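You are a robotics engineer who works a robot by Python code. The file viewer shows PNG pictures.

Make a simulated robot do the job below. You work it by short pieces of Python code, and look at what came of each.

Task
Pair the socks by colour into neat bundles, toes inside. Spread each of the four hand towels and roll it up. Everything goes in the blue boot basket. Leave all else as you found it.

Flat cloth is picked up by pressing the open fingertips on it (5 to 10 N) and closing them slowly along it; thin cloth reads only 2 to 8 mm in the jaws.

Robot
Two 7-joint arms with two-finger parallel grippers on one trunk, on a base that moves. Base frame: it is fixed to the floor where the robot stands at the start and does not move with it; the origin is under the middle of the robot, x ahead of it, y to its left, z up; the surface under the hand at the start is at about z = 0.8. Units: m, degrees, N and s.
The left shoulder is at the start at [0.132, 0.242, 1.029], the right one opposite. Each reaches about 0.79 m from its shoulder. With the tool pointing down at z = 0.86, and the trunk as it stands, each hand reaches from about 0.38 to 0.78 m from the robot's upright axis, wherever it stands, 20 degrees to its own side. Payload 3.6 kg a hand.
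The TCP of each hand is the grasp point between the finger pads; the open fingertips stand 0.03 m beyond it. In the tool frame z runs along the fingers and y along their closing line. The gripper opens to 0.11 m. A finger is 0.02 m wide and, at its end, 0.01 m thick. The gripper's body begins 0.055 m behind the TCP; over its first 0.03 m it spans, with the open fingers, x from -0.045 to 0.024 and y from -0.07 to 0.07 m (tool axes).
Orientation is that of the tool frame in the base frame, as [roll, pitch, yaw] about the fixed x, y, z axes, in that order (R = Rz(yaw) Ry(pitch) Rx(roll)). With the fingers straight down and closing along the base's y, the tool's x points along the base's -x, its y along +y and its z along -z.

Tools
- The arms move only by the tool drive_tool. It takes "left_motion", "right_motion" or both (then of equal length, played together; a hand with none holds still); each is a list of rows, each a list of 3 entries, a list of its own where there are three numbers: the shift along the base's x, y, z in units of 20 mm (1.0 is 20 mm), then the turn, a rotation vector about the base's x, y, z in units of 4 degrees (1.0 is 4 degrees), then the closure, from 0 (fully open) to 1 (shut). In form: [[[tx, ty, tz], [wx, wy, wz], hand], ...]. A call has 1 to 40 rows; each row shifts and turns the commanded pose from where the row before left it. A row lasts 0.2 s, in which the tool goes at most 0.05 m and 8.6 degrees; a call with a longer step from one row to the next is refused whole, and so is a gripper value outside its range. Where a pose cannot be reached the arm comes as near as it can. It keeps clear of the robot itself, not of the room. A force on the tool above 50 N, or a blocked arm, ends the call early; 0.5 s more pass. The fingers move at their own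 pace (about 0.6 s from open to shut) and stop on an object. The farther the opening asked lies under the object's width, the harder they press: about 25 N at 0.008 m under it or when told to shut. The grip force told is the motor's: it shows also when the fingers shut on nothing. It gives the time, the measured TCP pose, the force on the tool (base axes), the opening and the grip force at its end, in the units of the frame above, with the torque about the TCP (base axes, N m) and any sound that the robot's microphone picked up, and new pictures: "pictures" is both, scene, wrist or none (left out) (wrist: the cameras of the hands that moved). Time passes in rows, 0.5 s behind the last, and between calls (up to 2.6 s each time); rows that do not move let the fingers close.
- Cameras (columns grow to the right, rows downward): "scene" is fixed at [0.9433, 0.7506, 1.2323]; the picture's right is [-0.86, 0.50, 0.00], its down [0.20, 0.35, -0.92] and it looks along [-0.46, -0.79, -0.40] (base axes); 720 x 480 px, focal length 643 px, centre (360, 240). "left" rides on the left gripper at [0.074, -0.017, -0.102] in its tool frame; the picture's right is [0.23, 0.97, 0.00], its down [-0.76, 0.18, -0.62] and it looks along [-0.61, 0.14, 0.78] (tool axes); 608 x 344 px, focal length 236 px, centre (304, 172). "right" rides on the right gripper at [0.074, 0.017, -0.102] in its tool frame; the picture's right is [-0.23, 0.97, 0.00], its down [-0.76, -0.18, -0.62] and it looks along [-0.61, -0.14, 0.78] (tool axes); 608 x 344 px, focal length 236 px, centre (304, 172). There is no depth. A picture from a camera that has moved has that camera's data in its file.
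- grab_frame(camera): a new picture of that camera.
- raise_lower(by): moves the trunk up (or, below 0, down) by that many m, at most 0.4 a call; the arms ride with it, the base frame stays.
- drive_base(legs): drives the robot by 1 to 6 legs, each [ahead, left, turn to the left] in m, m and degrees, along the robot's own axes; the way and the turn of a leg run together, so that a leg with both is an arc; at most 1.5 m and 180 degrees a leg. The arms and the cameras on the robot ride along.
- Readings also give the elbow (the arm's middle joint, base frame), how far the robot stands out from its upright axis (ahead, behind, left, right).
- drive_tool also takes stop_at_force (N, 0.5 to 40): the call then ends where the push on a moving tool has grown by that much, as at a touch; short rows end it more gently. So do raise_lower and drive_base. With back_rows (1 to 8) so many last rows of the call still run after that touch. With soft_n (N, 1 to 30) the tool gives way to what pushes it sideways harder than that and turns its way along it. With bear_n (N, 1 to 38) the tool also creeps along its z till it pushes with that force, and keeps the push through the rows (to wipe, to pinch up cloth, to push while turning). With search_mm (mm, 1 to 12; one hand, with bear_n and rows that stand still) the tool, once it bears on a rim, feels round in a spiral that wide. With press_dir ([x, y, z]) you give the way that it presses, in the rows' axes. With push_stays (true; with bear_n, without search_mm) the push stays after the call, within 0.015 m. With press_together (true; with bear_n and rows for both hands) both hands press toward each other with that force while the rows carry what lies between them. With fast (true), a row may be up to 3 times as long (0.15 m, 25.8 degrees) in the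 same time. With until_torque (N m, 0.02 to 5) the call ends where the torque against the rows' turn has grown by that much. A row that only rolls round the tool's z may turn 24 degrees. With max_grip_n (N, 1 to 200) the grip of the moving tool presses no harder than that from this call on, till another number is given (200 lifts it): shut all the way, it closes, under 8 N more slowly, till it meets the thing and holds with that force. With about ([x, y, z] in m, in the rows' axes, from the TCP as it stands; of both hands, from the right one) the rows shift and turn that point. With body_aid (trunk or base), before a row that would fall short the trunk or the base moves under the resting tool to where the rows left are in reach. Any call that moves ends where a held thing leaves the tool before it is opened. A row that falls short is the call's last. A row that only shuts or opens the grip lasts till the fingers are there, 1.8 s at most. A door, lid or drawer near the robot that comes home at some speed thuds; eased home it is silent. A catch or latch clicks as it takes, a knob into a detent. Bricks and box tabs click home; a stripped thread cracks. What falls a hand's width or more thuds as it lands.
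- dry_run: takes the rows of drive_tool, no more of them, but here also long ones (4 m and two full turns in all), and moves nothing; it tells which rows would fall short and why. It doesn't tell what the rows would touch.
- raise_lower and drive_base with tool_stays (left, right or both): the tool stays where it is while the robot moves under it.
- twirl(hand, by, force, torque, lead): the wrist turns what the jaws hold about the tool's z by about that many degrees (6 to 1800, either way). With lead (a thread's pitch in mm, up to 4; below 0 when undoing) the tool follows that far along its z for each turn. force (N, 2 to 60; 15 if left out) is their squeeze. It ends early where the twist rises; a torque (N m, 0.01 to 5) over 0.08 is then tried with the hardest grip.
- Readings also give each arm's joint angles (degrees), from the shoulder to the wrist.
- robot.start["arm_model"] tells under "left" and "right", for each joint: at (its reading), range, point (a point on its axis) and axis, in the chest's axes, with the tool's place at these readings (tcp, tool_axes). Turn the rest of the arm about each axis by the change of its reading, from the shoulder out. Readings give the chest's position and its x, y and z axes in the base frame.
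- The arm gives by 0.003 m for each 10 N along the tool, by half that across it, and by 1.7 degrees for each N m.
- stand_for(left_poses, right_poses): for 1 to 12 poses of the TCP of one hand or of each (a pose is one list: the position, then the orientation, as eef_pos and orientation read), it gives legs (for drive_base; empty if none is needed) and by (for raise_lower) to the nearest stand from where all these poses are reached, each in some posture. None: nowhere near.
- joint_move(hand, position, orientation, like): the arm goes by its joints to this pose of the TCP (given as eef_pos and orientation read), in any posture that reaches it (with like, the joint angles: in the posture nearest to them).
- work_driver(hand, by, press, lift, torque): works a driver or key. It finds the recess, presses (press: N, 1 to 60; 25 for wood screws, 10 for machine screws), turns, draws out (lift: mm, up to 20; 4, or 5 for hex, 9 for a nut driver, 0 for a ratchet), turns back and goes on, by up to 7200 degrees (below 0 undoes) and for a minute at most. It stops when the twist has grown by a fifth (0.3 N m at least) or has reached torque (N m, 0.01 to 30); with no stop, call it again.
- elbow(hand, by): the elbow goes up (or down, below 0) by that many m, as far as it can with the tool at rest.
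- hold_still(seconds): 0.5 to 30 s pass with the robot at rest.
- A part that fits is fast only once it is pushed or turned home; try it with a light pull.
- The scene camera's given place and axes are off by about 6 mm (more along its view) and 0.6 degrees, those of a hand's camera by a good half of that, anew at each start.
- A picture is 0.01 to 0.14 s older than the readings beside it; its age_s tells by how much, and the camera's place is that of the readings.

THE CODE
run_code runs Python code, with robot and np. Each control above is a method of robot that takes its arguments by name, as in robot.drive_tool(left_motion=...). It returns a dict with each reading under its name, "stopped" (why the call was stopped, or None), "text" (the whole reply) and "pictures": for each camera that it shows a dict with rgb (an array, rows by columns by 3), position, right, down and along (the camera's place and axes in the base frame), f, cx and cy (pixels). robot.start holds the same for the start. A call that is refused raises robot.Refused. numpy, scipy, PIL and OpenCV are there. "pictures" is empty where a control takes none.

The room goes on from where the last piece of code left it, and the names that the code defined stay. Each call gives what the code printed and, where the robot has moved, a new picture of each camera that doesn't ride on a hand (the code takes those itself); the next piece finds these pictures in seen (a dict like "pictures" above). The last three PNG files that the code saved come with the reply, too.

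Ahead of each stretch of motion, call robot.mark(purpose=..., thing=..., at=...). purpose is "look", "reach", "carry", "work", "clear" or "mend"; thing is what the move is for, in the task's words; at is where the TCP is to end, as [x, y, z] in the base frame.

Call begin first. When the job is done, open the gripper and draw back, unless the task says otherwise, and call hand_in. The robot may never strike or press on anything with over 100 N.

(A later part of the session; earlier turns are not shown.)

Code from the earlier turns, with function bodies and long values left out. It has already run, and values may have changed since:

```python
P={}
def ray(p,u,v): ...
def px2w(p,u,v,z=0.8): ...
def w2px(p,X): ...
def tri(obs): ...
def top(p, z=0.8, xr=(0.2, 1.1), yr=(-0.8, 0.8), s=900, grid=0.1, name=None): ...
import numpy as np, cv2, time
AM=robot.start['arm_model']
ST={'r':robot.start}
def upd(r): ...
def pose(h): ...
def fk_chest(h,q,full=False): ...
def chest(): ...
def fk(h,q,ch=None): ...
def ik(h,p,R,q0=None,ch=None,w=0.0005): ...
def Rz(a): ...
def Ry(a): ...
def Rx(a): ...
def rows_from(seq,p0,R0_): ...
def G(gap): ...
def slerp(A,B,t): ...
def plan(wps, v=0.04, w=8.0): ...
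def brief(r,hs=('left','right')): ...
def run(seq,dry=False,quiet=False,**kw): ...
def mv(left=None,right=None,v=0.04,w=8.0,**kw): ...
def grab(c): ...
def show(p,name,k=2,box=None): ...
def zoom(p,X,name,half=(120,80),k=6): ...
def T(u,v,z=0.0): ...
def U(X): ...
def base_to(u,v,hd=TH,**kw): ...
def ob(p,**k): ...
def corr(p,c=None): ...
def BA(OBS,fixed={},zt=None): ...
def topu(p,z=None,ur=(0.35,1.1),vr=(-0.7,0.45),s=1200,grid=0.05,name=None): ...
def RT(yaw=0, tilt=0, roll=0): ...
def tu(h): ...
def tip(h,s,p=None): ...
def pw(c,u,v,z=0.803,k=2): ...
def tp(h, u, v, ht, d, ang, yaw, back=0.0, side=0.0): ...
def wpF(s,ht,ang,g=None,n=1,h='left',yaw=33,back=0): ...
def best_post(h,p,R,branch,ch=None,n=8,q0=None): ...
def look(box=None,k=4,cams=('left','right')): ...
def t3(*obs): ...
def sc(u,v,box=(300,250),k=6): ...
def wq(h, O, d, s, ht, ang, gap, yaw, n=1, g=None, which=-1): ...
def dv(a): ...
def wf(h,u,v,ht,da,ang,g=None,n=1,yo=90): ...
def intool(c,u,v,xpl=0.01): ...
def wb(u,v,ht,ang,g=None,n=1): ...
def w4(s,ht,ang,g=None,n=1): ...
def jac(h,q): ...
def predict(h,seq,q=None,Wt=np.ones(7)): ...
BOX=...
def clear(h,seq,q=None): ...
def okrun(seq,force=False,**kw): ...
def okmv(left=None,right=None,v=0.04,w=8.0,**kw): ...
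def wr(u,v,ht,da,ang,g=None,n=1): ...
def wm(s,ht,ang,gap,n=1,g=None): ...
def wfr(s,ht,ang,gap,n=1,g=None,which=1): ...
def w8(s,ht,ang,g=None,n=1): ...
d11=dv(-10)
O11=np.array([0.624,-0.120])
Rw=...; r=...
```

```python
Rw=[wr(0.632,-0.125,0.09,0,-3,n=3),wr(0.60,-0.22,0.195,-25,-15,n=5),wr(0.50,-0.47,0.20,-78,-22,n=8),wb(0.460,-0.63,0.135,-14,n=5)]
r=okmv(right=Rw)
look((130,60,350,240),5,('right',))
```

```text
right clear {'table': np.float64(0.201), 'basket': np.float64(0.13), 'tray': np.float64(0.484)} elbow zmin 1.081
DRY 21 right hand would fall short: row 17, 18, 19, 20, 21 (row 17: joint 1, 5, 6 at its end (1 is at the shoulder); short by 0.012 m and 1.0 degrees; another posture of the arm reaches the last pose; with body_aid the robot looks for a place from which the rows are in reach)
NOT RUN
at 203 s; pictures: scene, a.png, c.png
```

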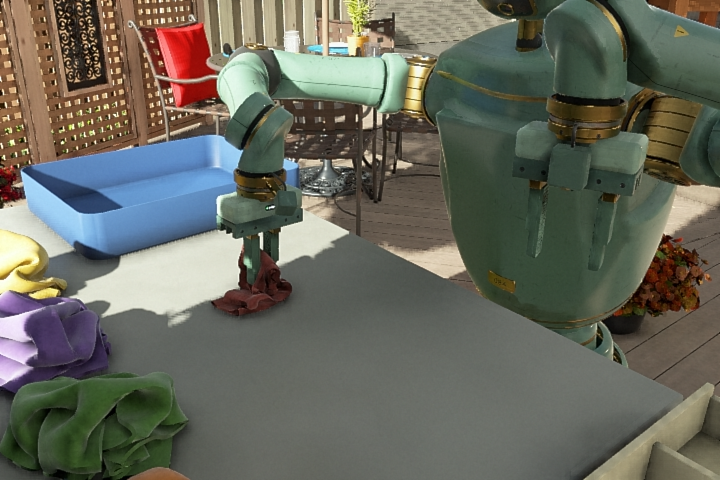

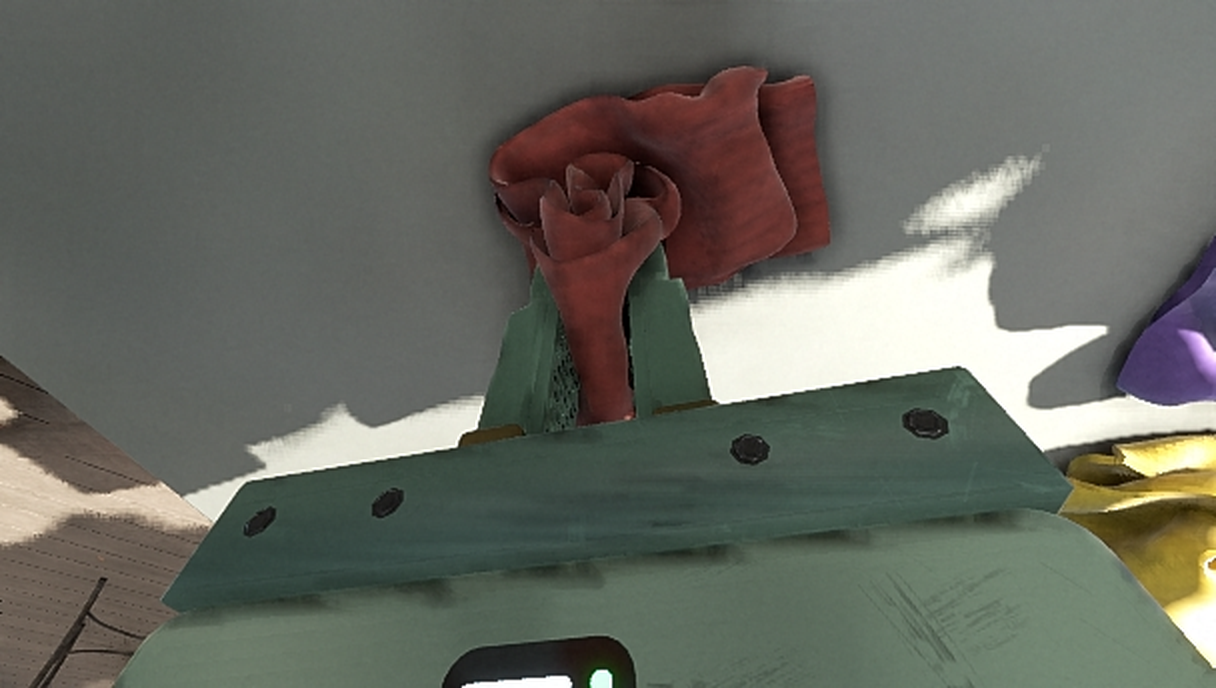

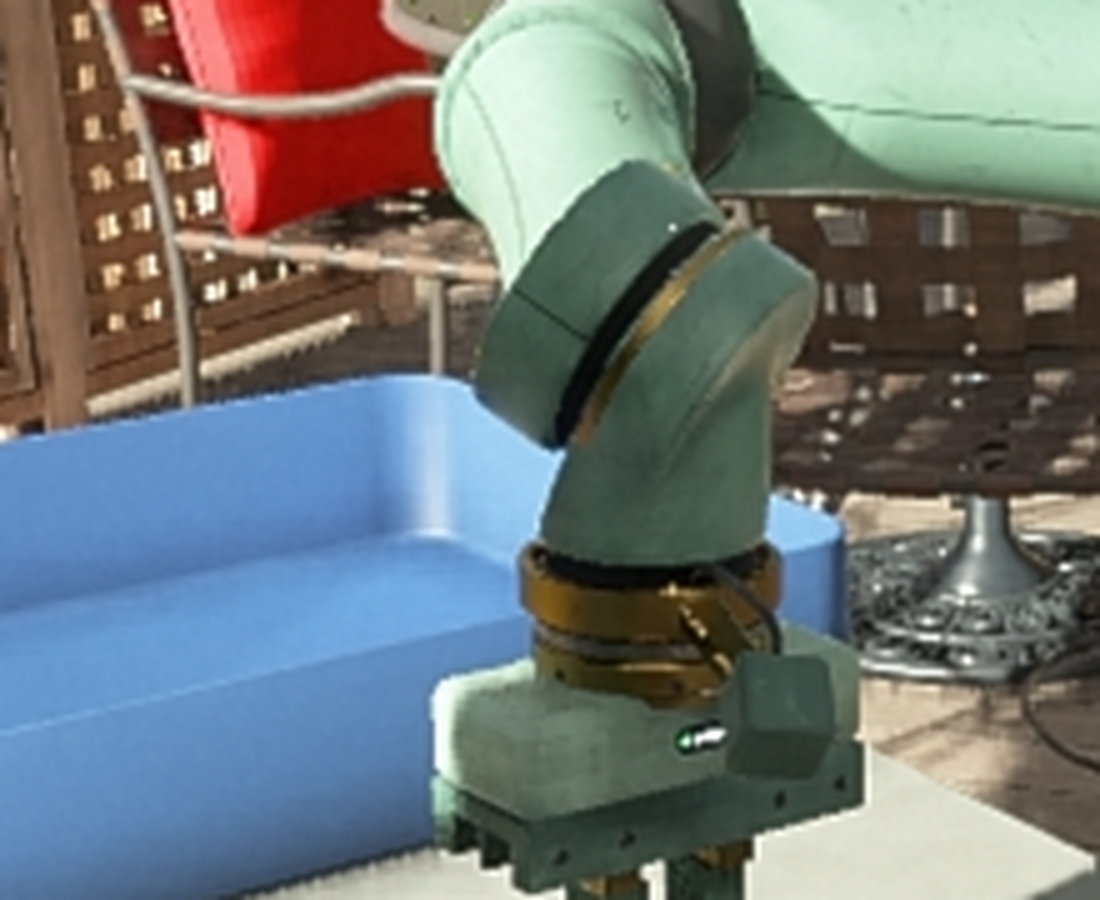

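```python
import inspect
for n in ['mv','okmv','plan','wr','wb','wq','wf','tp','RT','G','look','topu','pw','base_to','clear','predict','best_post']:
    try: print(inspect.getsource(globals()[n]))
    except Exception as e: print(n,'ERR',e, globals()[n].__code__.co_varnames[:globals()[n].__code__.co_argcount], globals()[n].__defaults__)
print(BOX if 'BOX' in globals() else None)
look()
```

```text
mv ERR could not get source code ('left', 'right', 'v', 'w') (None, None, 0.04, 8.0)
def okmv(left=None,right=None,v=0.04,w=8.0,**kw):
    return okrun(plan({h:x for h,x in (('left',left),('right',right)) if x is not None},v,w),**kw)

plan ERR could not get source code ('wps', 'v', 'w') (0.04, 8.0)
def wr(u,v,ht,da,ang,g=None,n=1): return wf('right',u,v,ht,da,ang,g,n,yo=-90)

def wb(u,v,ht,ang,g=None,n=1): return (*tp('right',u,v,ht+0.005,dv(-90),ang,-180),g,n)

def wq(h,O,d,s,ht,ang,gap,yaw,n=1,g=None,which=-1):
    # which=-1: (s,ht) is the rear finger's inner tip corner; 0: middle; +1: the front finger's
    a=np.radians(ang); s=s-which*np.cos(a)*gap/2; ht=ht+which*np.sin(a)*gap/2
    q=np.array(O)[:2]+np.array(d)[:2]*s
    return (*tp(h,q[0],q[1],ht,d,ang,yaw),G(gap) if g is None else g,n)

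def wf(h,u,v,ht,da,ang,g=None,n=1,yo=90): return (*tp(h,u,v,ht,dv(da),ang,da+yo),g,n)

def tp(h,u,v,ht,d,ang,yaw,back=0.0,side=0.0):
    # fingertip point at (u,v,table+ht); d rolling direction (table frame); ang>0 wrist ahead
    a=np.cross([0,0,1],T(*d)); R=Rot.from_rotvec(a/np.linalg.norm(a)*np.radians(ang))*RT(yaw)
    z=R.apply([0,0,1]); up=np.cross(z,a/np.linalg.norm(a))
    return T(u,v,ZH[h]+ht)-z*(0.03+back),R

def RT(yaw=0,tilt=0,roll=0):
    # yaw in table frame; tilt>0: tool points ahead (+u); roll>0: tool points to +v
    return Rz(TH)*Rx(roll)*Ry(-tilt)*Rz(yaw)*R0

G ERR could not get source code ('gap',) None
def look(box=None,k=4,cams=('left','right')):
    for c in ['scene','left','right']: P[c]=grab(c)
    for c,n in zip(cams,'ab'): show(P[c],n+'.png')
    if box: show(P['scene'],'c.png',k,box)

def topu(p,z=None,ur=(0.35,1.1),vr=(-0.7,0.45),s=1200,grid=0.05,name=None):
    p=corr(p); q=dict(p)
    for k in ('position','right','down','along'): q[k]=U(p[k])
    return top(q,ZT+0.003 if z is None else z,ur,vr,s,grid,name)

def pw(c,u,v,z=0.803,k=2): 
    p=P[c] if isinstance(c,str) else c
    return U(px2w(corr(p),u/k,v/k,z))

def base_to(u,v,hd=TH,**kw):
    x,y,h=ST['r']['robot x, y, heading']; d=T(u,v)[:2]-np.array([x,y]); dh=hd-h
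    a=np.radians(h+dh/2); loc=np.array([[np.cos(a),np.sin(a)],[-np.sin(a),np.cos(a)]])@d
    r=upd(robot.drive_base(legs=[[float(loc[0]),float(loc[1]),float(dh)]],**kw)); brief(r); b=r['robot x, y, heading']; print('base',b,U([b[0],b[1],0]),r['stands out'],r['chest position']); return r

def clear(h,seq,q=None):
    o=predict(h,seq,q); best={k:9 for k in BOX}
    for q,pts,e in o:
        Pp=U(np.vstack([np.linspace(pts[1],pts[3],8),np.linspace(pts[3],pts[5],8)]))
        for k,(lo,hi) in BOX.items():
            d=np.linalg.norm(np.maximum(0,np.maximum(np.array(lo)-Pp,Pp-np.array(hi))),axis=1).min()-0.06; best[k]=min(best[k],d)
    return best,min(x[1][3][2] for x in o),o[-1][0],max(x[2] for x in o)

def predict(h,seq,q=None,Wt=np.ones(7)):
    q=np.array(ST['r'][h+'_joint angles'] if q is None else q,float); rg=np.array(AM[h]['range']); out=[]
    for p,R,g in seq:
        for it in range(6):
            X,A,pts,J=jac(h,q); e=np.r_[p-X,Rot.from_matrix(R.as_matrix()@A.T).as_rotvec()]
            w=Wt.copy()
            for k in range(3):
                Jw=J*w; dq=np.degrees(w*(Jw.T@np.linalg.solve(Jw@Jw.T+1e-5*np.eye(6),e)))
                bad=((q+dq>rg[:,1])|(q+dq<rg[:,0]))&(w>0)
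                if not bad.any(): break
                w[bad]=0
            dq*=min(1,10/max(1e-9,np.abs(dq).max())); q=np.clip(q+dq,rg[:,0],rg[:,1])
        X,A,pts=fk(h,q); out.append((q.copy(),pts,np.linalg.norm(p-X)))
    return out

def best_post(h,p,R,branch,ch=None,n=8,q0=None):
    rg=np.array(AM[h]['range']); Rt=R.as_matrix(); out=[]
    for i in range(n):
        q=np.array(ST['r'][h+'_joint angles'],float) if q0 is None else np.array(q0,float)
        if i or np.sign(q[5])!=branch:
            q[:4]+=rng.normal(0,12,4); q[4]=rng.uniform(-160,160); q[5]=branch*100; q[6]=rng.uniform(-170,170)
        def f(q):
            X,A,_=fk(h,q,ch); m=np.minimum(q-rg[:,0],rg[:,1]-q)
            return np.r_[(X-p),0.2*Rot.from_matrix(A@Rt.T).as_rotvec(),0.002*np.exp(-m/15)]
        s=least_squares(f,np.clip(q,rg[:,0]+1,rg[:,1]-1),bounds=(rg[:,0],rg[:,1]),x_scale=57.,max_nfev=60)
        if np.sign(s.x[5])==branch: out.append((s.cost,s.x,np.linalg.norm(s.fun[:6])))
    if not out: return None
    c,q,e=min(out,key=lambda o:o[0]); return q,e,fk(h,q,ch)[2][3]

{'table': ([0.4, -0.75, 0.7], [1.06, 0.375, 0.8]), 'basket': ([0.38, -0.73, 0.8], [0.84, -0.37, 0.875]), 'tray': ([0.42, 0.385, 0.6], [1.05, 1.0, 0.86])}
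at 203 s; pictures: a.png, b.png
```

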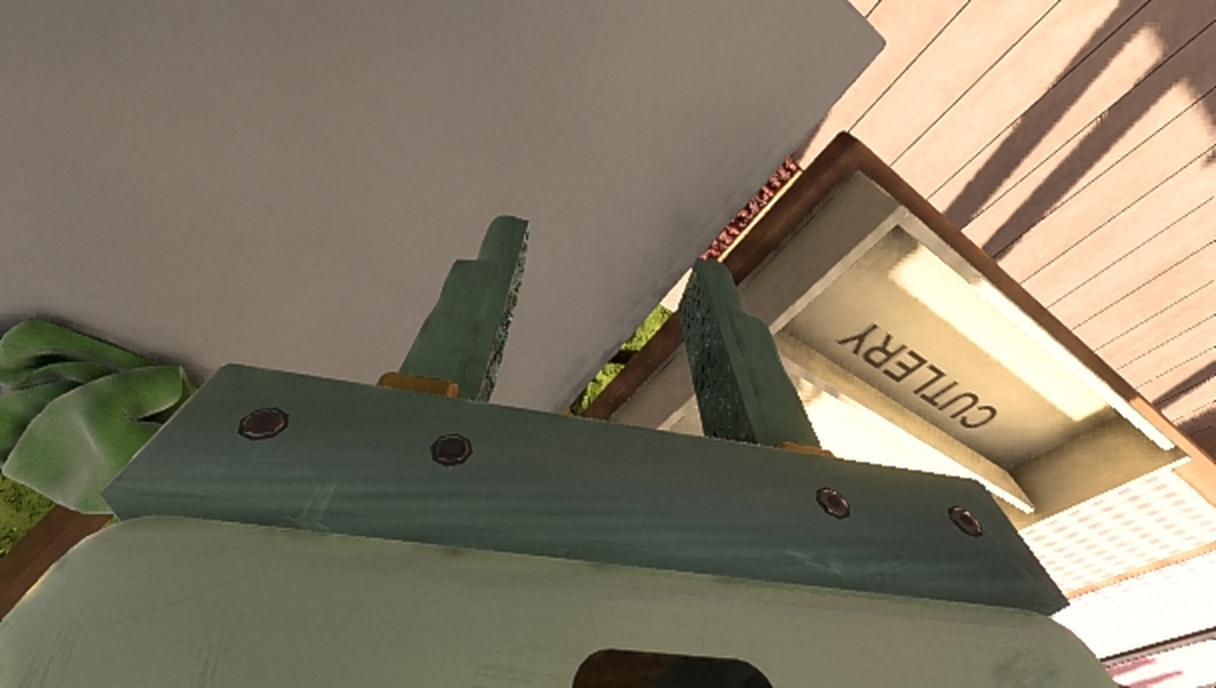

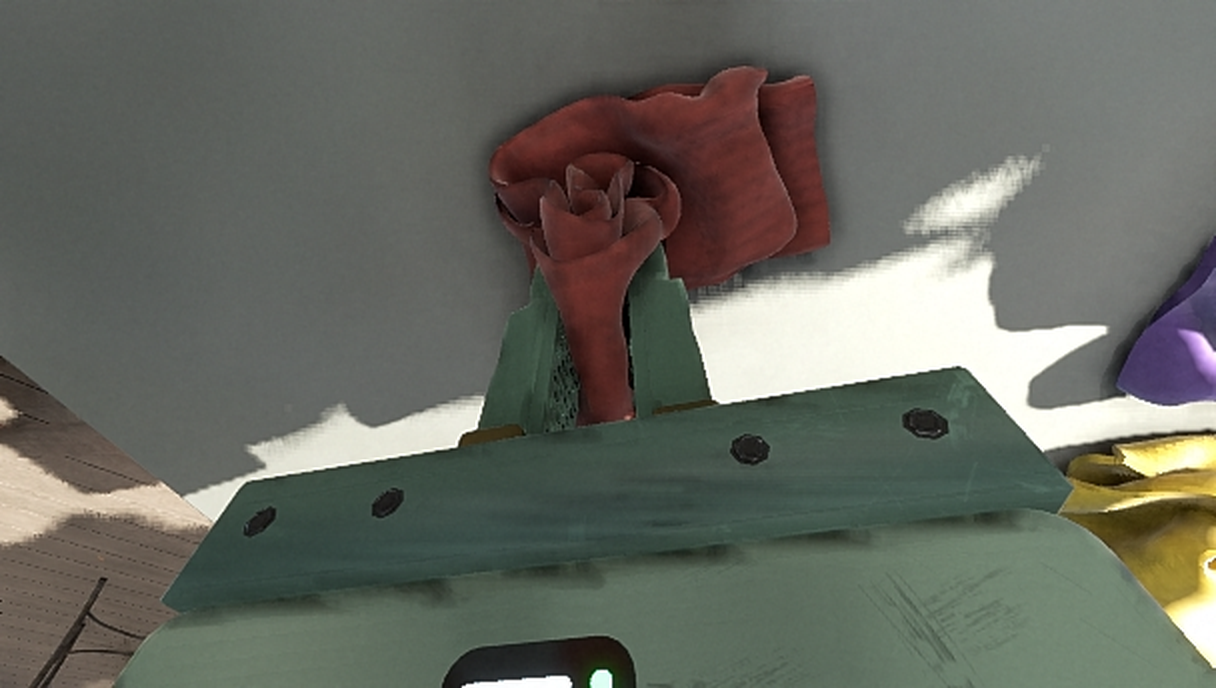

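```python
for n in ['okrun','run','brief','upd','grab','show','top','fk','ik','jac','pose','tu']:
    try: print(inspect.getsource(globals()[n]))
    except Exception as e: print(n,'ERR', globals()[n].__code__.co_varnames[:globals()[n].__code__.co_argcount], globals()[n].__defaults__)
print({k:v for k,v in ST['r'].items() if k not in('text','pictures')})
print(AM['right']['range'],AM['left']['range'])
show(P['scene'],'a.png',2)
topu(P['scene'],0.81,(0.3,1.1),(-0.8,0.4),900,0.05,'b.png')
```

```text
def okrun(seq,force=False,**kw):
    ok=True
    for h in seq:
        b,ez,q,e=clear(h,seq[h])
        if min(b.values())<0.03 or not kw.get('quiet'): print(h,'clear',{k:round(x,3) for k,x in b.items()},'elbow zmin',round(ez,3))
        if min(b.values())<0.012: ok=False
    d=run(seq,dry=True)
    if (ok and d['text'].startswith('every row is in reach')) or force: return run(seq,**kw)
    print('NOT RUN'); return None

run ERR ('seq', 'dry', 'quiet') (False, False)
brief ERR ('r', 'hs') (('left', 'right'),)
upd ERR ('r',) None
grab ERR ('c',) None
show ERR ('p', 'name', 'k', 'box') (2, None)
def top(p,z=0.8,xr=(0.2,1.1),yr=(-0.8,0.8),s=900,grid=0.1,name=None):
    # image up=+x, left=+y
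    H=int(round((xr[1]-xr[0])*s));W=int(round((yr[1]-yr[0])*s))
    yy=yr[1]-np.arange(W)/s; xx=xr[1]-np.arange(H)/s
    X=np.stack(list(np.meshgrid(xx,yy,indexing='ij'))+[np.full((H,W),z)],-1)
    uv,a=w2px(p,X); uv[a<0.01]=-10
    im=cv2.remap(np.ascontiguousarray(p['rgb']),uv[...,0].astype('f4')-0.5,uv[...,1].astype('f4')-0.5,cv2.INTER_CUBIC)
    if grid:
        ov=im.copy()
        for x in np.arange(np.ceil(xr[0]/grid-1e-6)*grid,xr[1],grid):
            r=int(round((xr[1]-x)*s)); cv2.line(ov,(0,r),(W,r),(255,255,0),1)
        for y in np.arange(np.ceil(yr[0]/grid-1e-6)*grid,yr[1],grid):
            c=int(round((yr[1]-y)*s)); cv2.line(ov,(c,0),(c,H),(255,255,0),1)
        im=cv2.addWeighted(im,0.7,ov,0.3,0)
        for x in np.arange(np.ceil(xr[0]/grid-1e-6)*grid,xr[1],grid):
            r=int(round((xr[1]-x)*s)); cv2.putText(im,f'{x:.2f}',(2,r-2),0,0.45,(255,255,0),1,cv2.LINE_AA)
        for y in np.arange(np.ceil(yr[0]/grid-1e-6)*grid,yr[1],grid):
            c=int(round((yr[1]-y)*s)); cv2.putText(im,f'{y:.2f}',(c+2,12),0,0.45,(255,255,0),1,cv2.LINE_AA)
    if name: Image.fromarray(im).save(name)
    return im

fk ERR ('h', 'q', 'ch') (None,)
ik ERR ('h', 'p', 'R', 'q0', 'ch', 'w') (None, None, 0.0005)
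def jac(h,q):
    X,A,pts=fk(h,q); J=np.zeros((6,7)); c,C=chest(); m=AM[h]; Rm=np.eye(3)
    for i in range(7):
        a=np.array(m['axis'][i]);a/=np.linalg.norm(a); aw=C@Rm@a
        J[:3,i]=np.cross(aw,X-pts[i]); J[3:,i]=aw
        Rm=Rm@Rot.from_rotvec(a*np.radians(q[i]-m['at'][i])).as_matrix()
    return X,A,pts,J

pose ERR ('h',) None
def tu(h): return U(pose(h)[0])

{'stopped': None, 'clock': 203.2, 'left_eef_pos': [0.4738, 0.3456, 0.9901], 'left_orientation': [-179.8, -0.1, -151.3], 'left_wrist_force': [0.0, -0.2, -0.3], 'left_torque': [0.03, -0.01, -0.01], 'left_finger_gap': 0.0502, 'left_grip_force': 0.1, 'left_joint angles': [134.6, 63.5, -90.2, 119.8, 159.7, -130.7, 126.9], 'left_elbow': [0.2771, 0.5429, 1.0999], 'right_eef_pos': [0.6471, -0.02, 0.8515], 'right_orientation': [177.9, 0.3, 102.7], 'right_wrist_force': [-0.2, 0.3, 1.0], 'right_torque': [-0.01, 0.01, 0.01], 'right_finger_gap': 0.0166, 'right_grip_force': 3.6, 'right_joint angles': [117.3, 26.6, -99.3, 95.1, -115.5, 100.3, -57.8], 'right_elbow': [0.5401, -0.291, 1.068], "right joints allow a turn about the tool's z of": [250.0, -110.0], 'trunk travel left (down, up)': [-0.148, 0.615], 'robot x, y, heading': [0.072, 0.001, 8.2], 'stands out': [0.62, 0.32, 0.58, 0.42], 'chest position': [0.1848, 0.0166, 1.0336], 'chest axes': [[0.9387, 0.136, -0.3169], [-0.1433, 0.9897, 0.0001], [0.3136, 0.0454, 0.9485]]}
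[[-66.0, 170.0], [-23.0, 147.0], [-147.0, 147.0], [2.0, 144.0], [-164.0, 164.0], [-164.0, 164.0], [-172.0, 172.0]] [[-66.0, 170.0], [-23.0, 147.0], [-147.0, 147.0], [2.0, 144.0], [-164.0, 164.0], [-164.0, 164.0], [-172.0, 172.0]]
at 203 s; pictures: a.png, b.png
```

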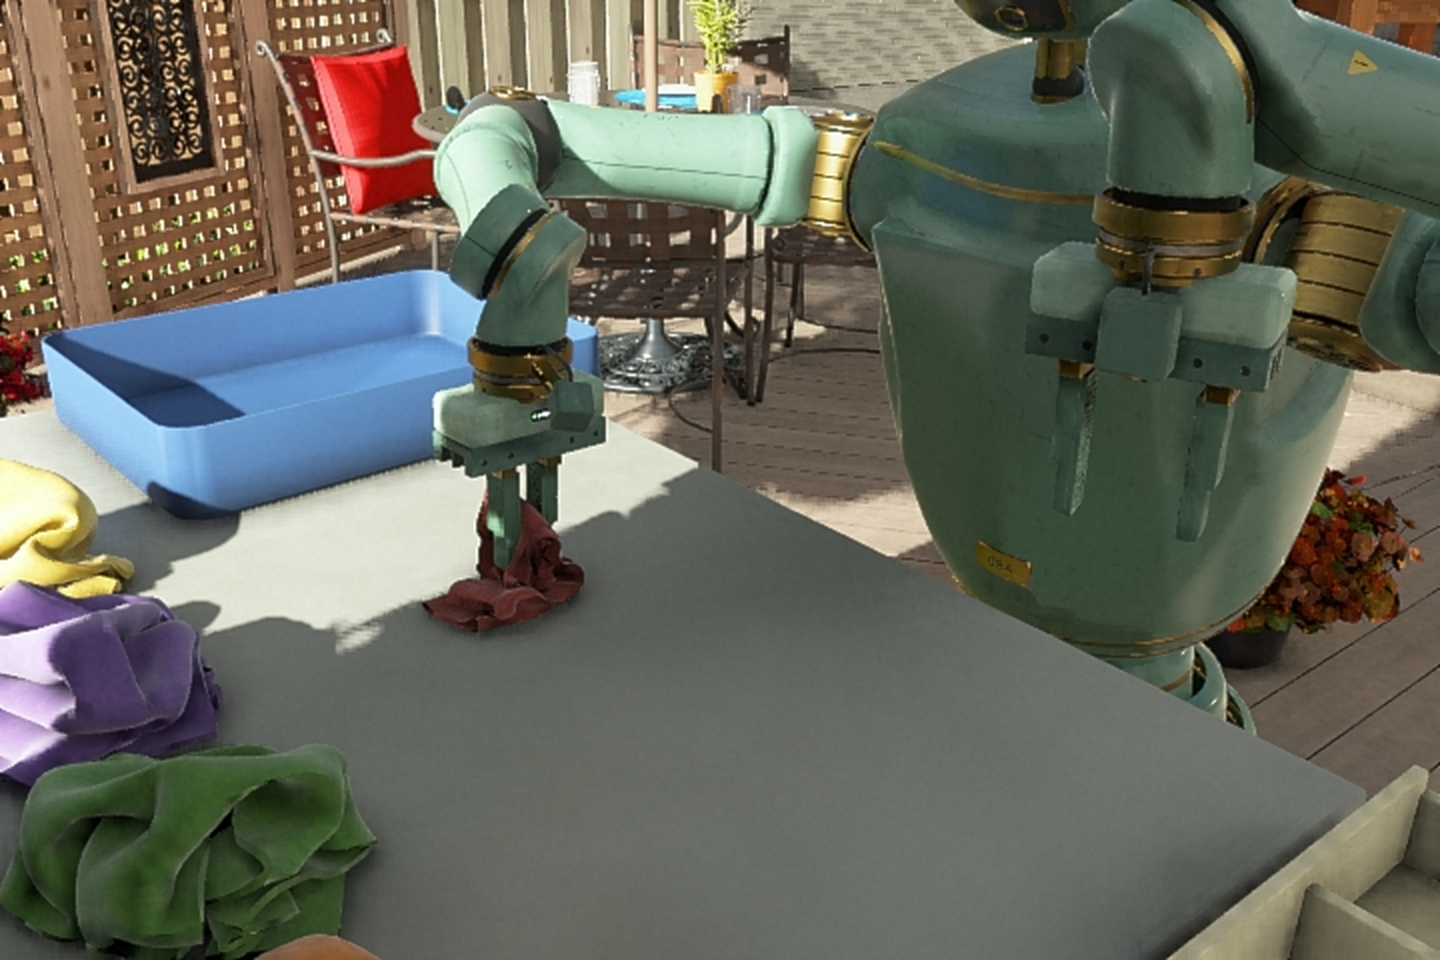

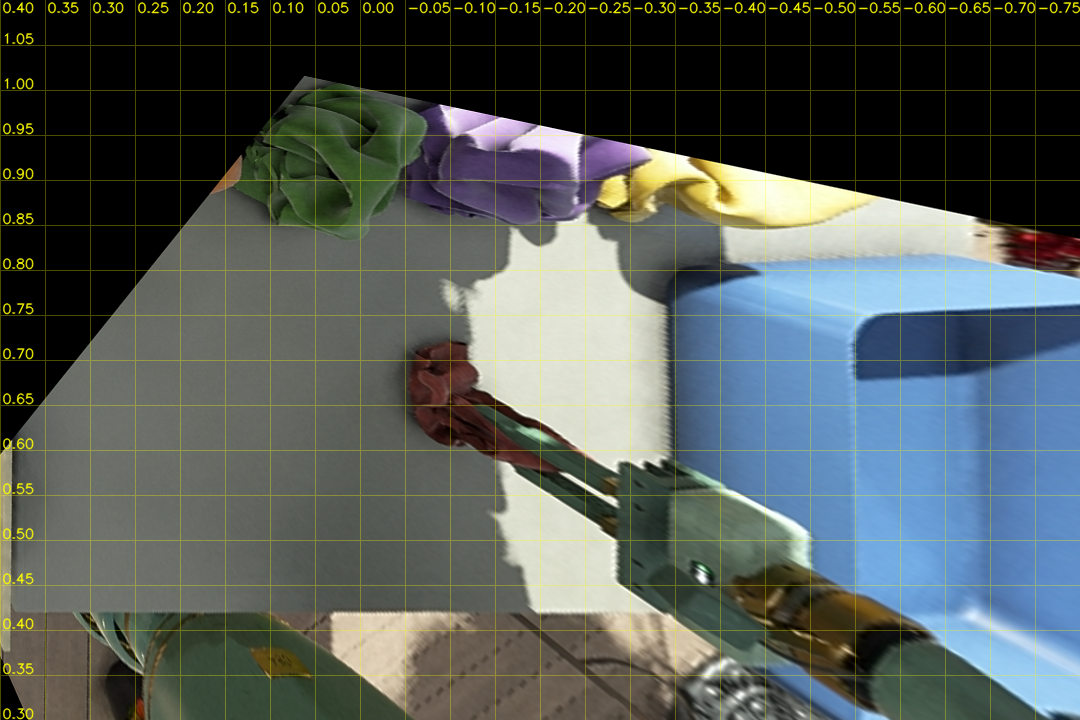

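```python
def tryp(h,wps,v=0.04,w=8.0):
    seq=plan({h:wps},v,w); b,ez,q,e=clear(h,seq[h])
    print(len(seq[h]),'clear',{k:round(x,3) for k,x in b.items()},'ez',round(ez,3),'q',q.round(0),'err',round(e,4))
    d=run(seq,dry=True); return d
A=[wr(0.645,-0.12,0.07,4,-2),wr(0.62,-0.22,0.17,-20,-8),wr(0.58,-0.38,0.185,-50,-12),wr(0.54,-0.53,0.15,-78,-10),wr(0.48,-0.645,0.115,-90,-6)]
d=tryp('right',A)
B=[wr(0.645,-0.12,0.07,4,-2),wr(0.62,-0.22,0.17,-10,-8),wr(0.60,-0.38,0.185,-25,-12),wr(0.58,-0.53,0.15,-40,-12),wr(0.55,-0.62,0.115,-45,-8)]
d=tryp('right',B)
C=[wr(0.645,-0.12,0.07,4,-2),wr(0.62,-0.22,0.17,0,-8),wr(0.60,-0.38,0.185,0,-12),wr(0.59,-0.52,0.15,0,-12),wr(0.58,-0.59,0.115,0,-8)]
d=tryp('right',C)
```

```text
19 clear {'table': np.float64(0.201), 'basket': np.float64(0.131), 'tray': np.float64(0.484)} ez 1.027 q [ 164.   93. -122.   87. -159.  147.  -68.] err 0.0
DRY 19 every row is in reach
18 clear {'table': np.float64(0.201), 'basket': np.float64(0.131), 'tray': np.float64(0.484)} ez 1.058 q [ 152.   84. -118.   83. -136.  124.  -91.] err 0.0
DRY 18 every row is in reach
17 clear {'table': np.float64(0.201), 'basket': np.float64(0.131), 'tray': np.float64(0.484)} ez 1.068 q [ 147.   80. -116.   80. -125.  117. -130.] err 0.0
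DRY 17 every row is in reach
at 203 s; pictures: scene
```

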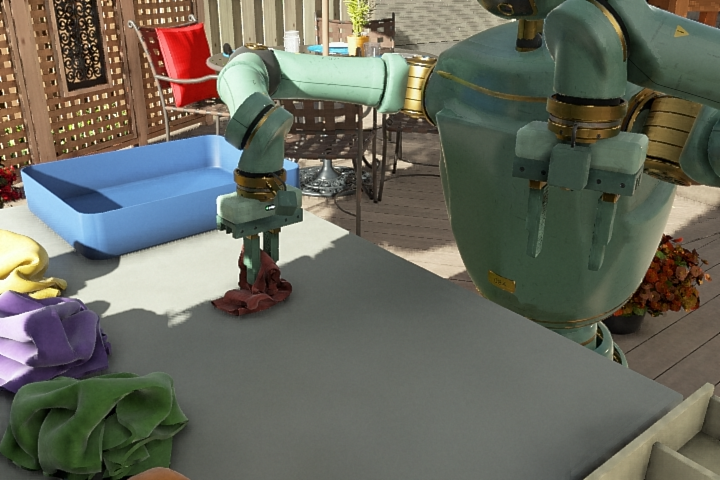

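```python
lay=[wb(0.462,-0.59,0.065,2),wb(0.457,-0.545,0.04,8)]
rollf=[wb(0.457,-0.555,0.034,25),wb(0.457,-0.568,0.024,42)]
d=tryp('right',A+lay+rollf)
if d['text'].startswith('every'):
    robot.mark(purpose='carry',thing='red sock bundle',at=list(map(float,lay[-1][0])))
    r=okmv(right=A,v=0.04)
    look((0,100,360,300),4,('right',))
```

```text
29 clear {'table': np.float64(0.136), 'basket': np.float64(0.061), 'tray': np.float64(0.484)} ez 0.965 q [ 169.   97. -147.   69. -110.  137.  -71.] err 0.0
DRY 29 every row is in reach
right clear {'table': np.float64(0.201), 'basket': np.float64(0.131), 'tray': np.float64(0.484)} elbow zmin 1.027
DRY 19 every row is in reach
t=203.9 stopped=stopped in row 3 (right hand): the held thing left the tool; the commanded pose is now the measured one
 right: [0.6542, -0.024, 0.903] [178.3, -0.1, 102.3] F=[0.0, 0.0, 0.4] gap=0.017 gf=3.0 q=[123.1, 26.5, -98.3, 92.0, -111.8, 105.3, -62.9]
 right joints allow a turn about the tool's z of: [260.0, -110.0] | stopped in row 3 (right hand): the held thing left the tool; the commanded pose is now the measured one
at 204 s; pictures: scene, a.png, c.png
```

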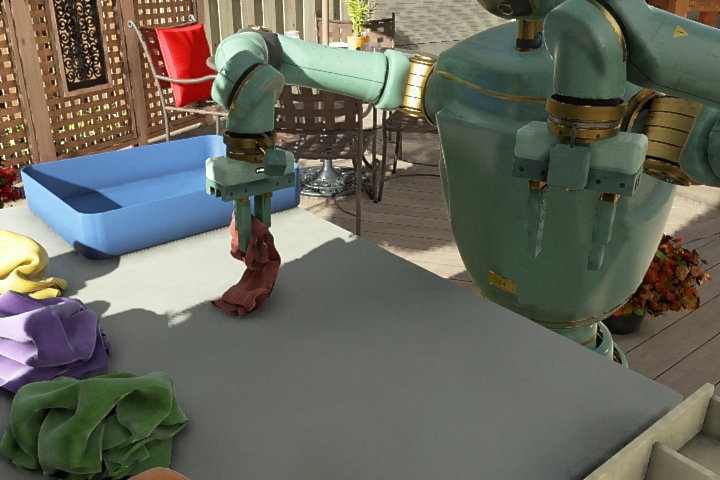

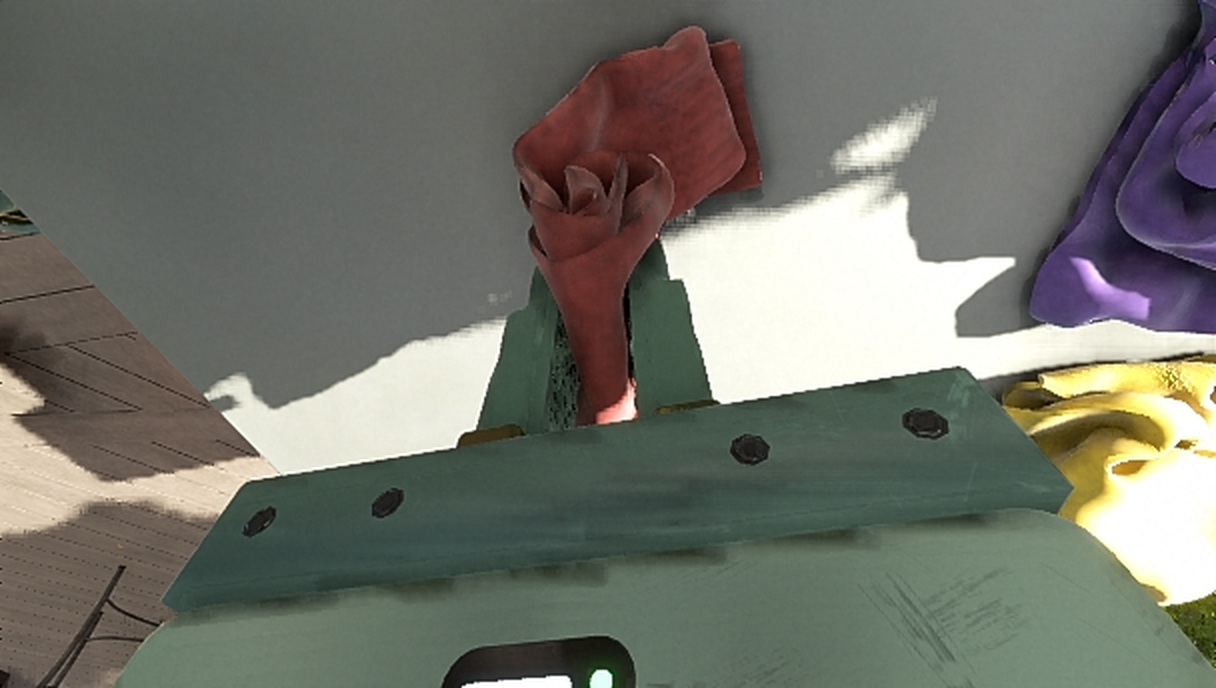

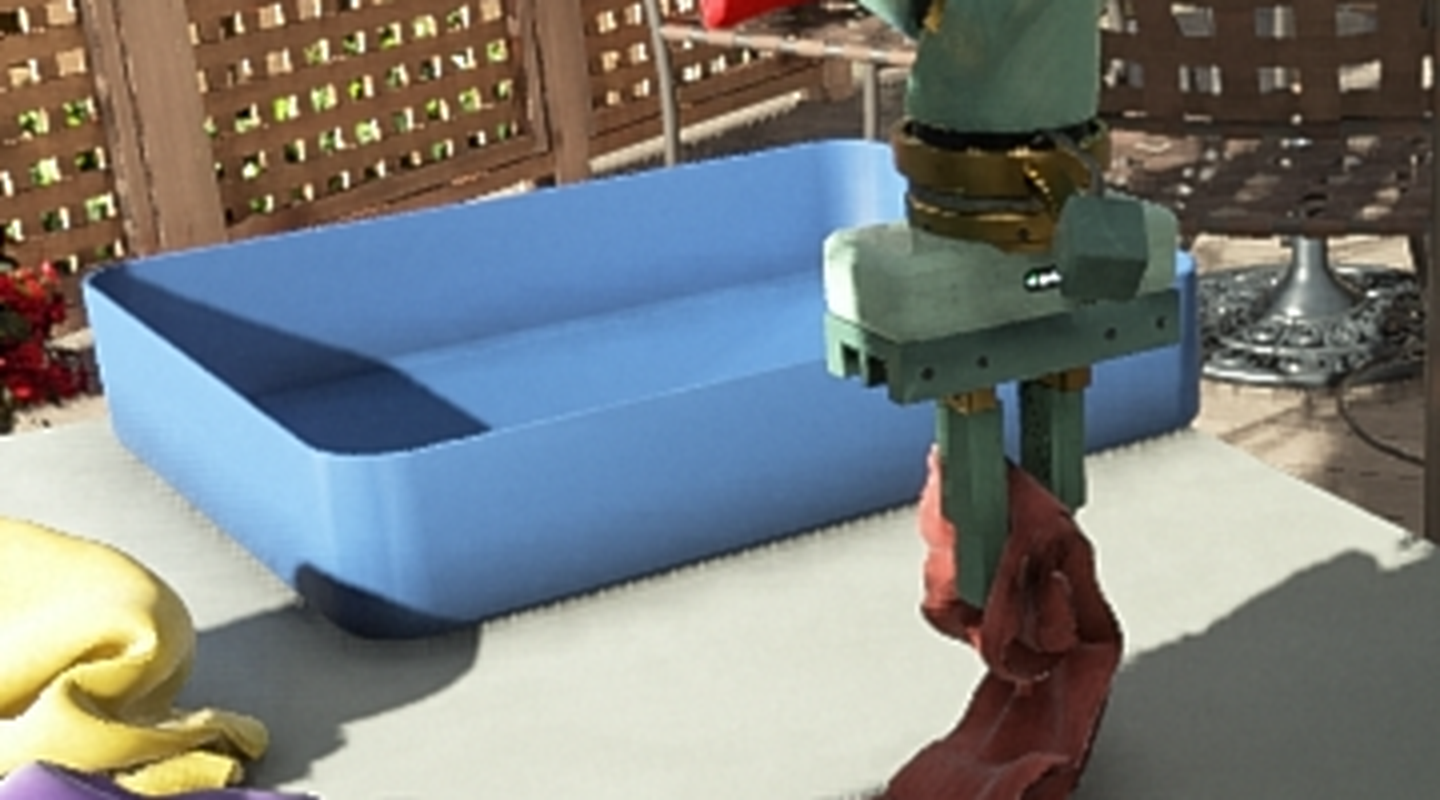

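```python
print({k:v for k,v in ST.items() if k!='r'})
g0=ST['g']['right'] if 'g' in ST else None
print(g0, G(0.012))
A2=[wr(0.645,-0.12,0.085,4,-2,G(0.011),2)]+A[1:]
robot.mark(purpose='carry',thing='red sock bundle',at=list(map(float,lay[-1][0])))
r=okmv(right=A2,v=0.04)
look((0,60,360,260),4,('right',))
```

```text
{}
None 0.8909090909090909
right clear {'table': np.float64(0.211), 'basket': np.float64(0.142), 'tray': np.float64(0.501)} elbow zmin 1.027
DRY 19 every row is in reach
t=208.6 stopped=None
 right: [0.5702, -0.563, 0.9489] [174.2, 0.1, 8.8] F=[0.4, 0.1, -0.5] gap=0.0132 gf=8.3 q=[158.2, 92.7, -116.6, 87.2, -158.9, 146.9, -67.8]
 right joints allow a turn about the tool's z of: [240.0, -100.0]
at 209 s; pictures: scene, a.png, c.png
```

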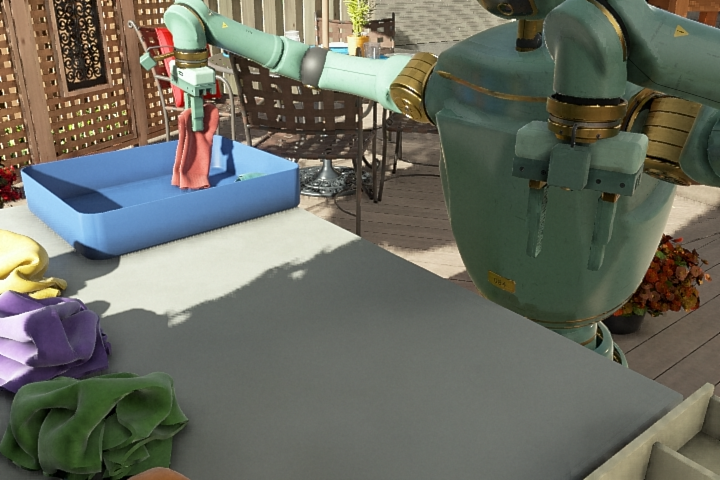

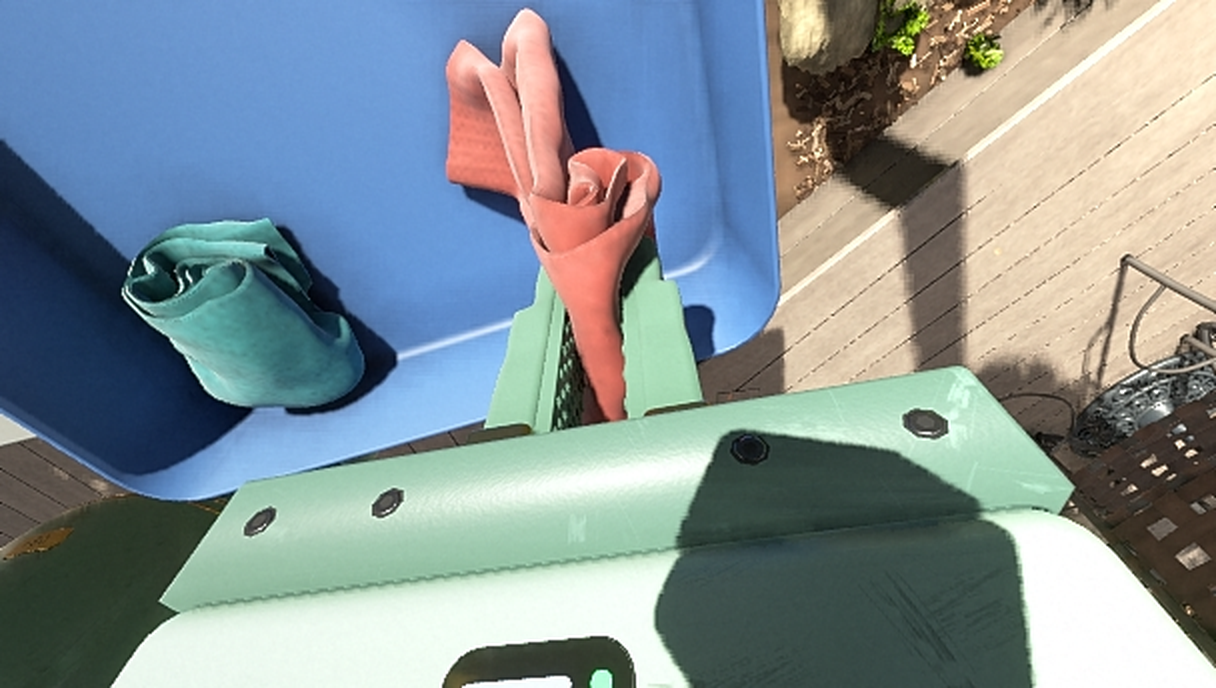

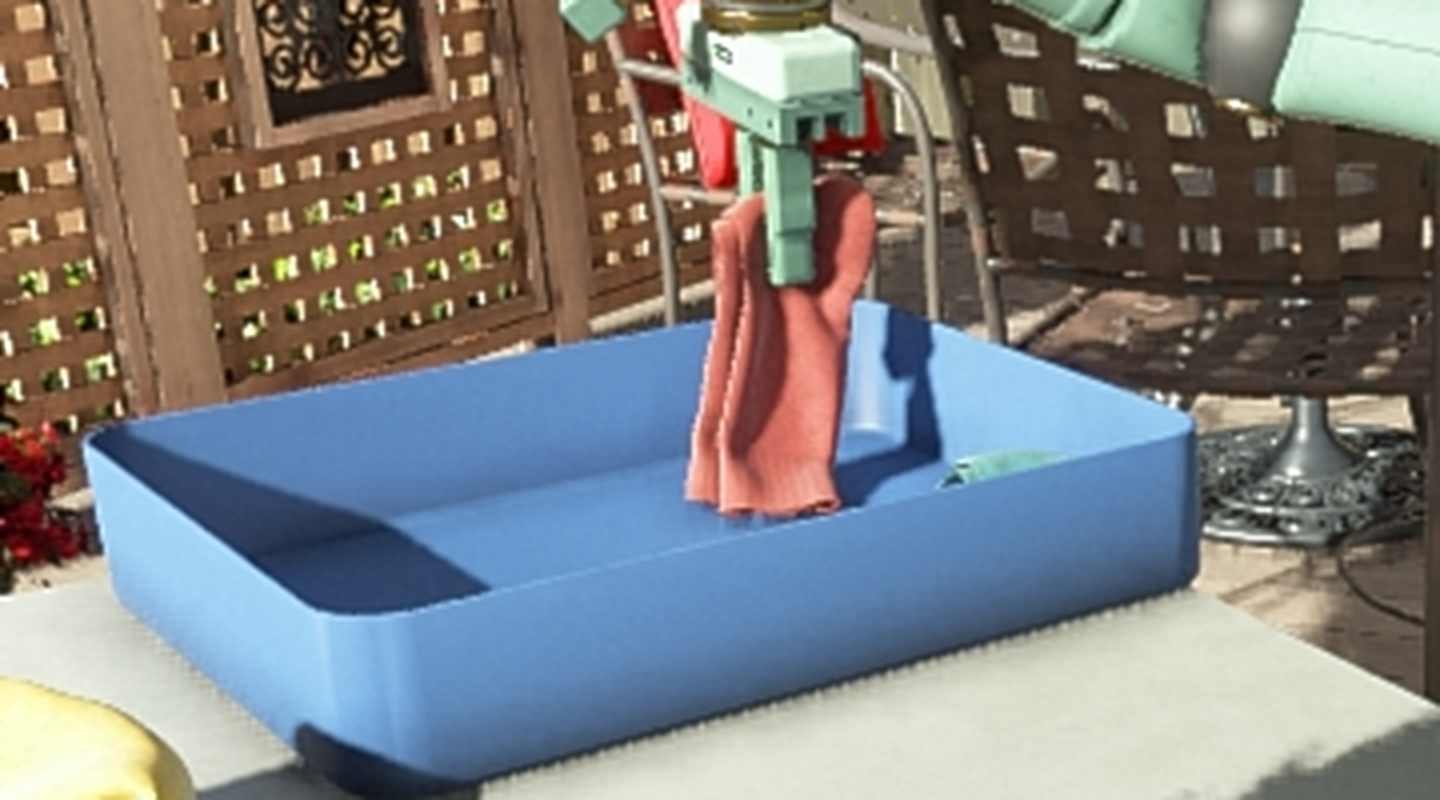

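```python
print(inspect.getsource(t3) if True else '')
print(tu('right'))
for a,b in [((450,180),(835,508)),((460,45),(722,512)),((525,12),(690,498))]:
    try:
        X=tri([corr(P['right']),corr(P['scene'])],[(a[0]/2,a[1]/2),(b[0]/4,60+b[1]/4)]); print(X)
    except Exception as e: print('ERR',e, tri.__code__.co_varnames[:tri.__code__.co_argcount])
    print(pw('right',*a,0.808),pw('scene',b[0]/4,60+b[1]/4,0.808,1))
topu(P['right'],0.808,(0.35,0.6),(-0.76,-0.36),2400,0.025,'a.png')
```

```text
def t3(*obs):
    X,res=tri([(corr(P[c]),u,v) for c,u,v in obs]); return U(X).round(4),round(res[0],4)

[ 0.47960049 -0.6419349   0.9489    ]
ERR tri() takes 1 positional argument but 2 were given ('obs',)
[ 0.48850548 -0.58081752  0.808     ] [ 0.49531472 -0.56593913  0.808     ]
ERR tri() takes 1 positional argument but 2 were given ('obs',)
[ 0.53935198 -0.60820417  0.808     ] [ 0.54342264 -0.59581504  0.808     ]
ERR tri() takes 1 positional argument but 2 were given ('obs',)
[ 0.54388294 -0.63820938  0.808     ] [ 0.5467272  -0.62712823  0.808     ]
at 209 s; pictures: a.png
```

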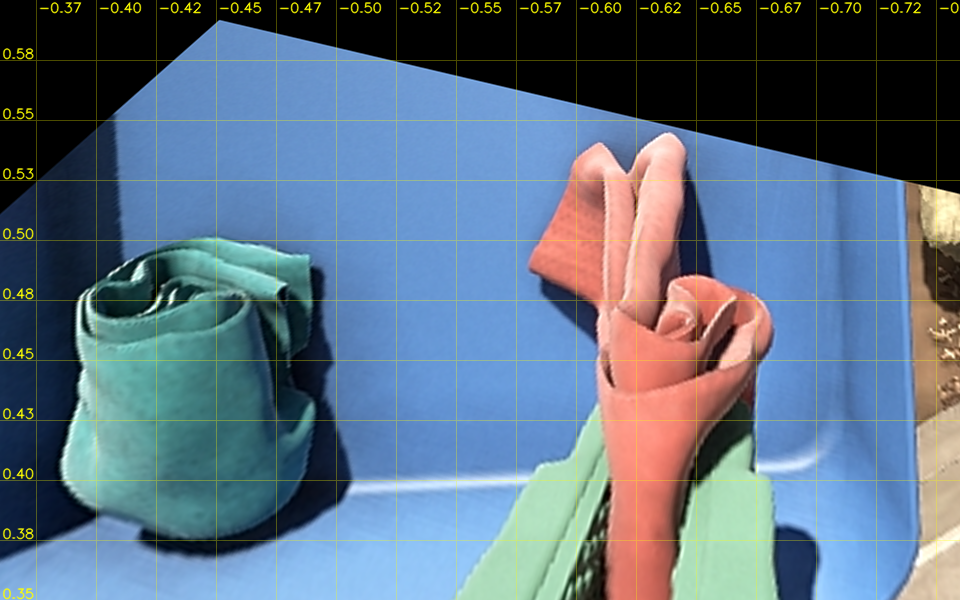

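```python
L=[wb(0.47,-0.64,0.137,-8,None,2),wb(0.46,-0.60,0.113,-3,None,2),wb(0.456,-0.56,0.085,0,None,2),wb(0.455,-0.522,0.056,6,None,2)]
robot.mark(purpose='carry',thing='red sock bundle',at=list(map(float,L[-1][0])))
r=okmv(right=L,v=0.025)
look((0,60,360,260),4,('right',))
```

```text
right clear {'table': np.float64(0.207), 'basket': np.float64(0.13), 'tray': np.float64(0.635)} elbow zmin 1.026
DRY 8 every row is in reach
t=211.1 stopped=None
 right: [0.529, -0.4516, 0.8947] [-174.2, 0.0, 8.5] F=[-0.2, 0.1, -0.2] gap=0.0132 gf=8.5 q=[125.9, 100.5, -94.2, 110.6, -128.2, 128.0, -34.2]
 right joints allow a turn about the tool's z of: [210.0, -140.0]
at 211 s; pictures: scene, a.png, c.png
```

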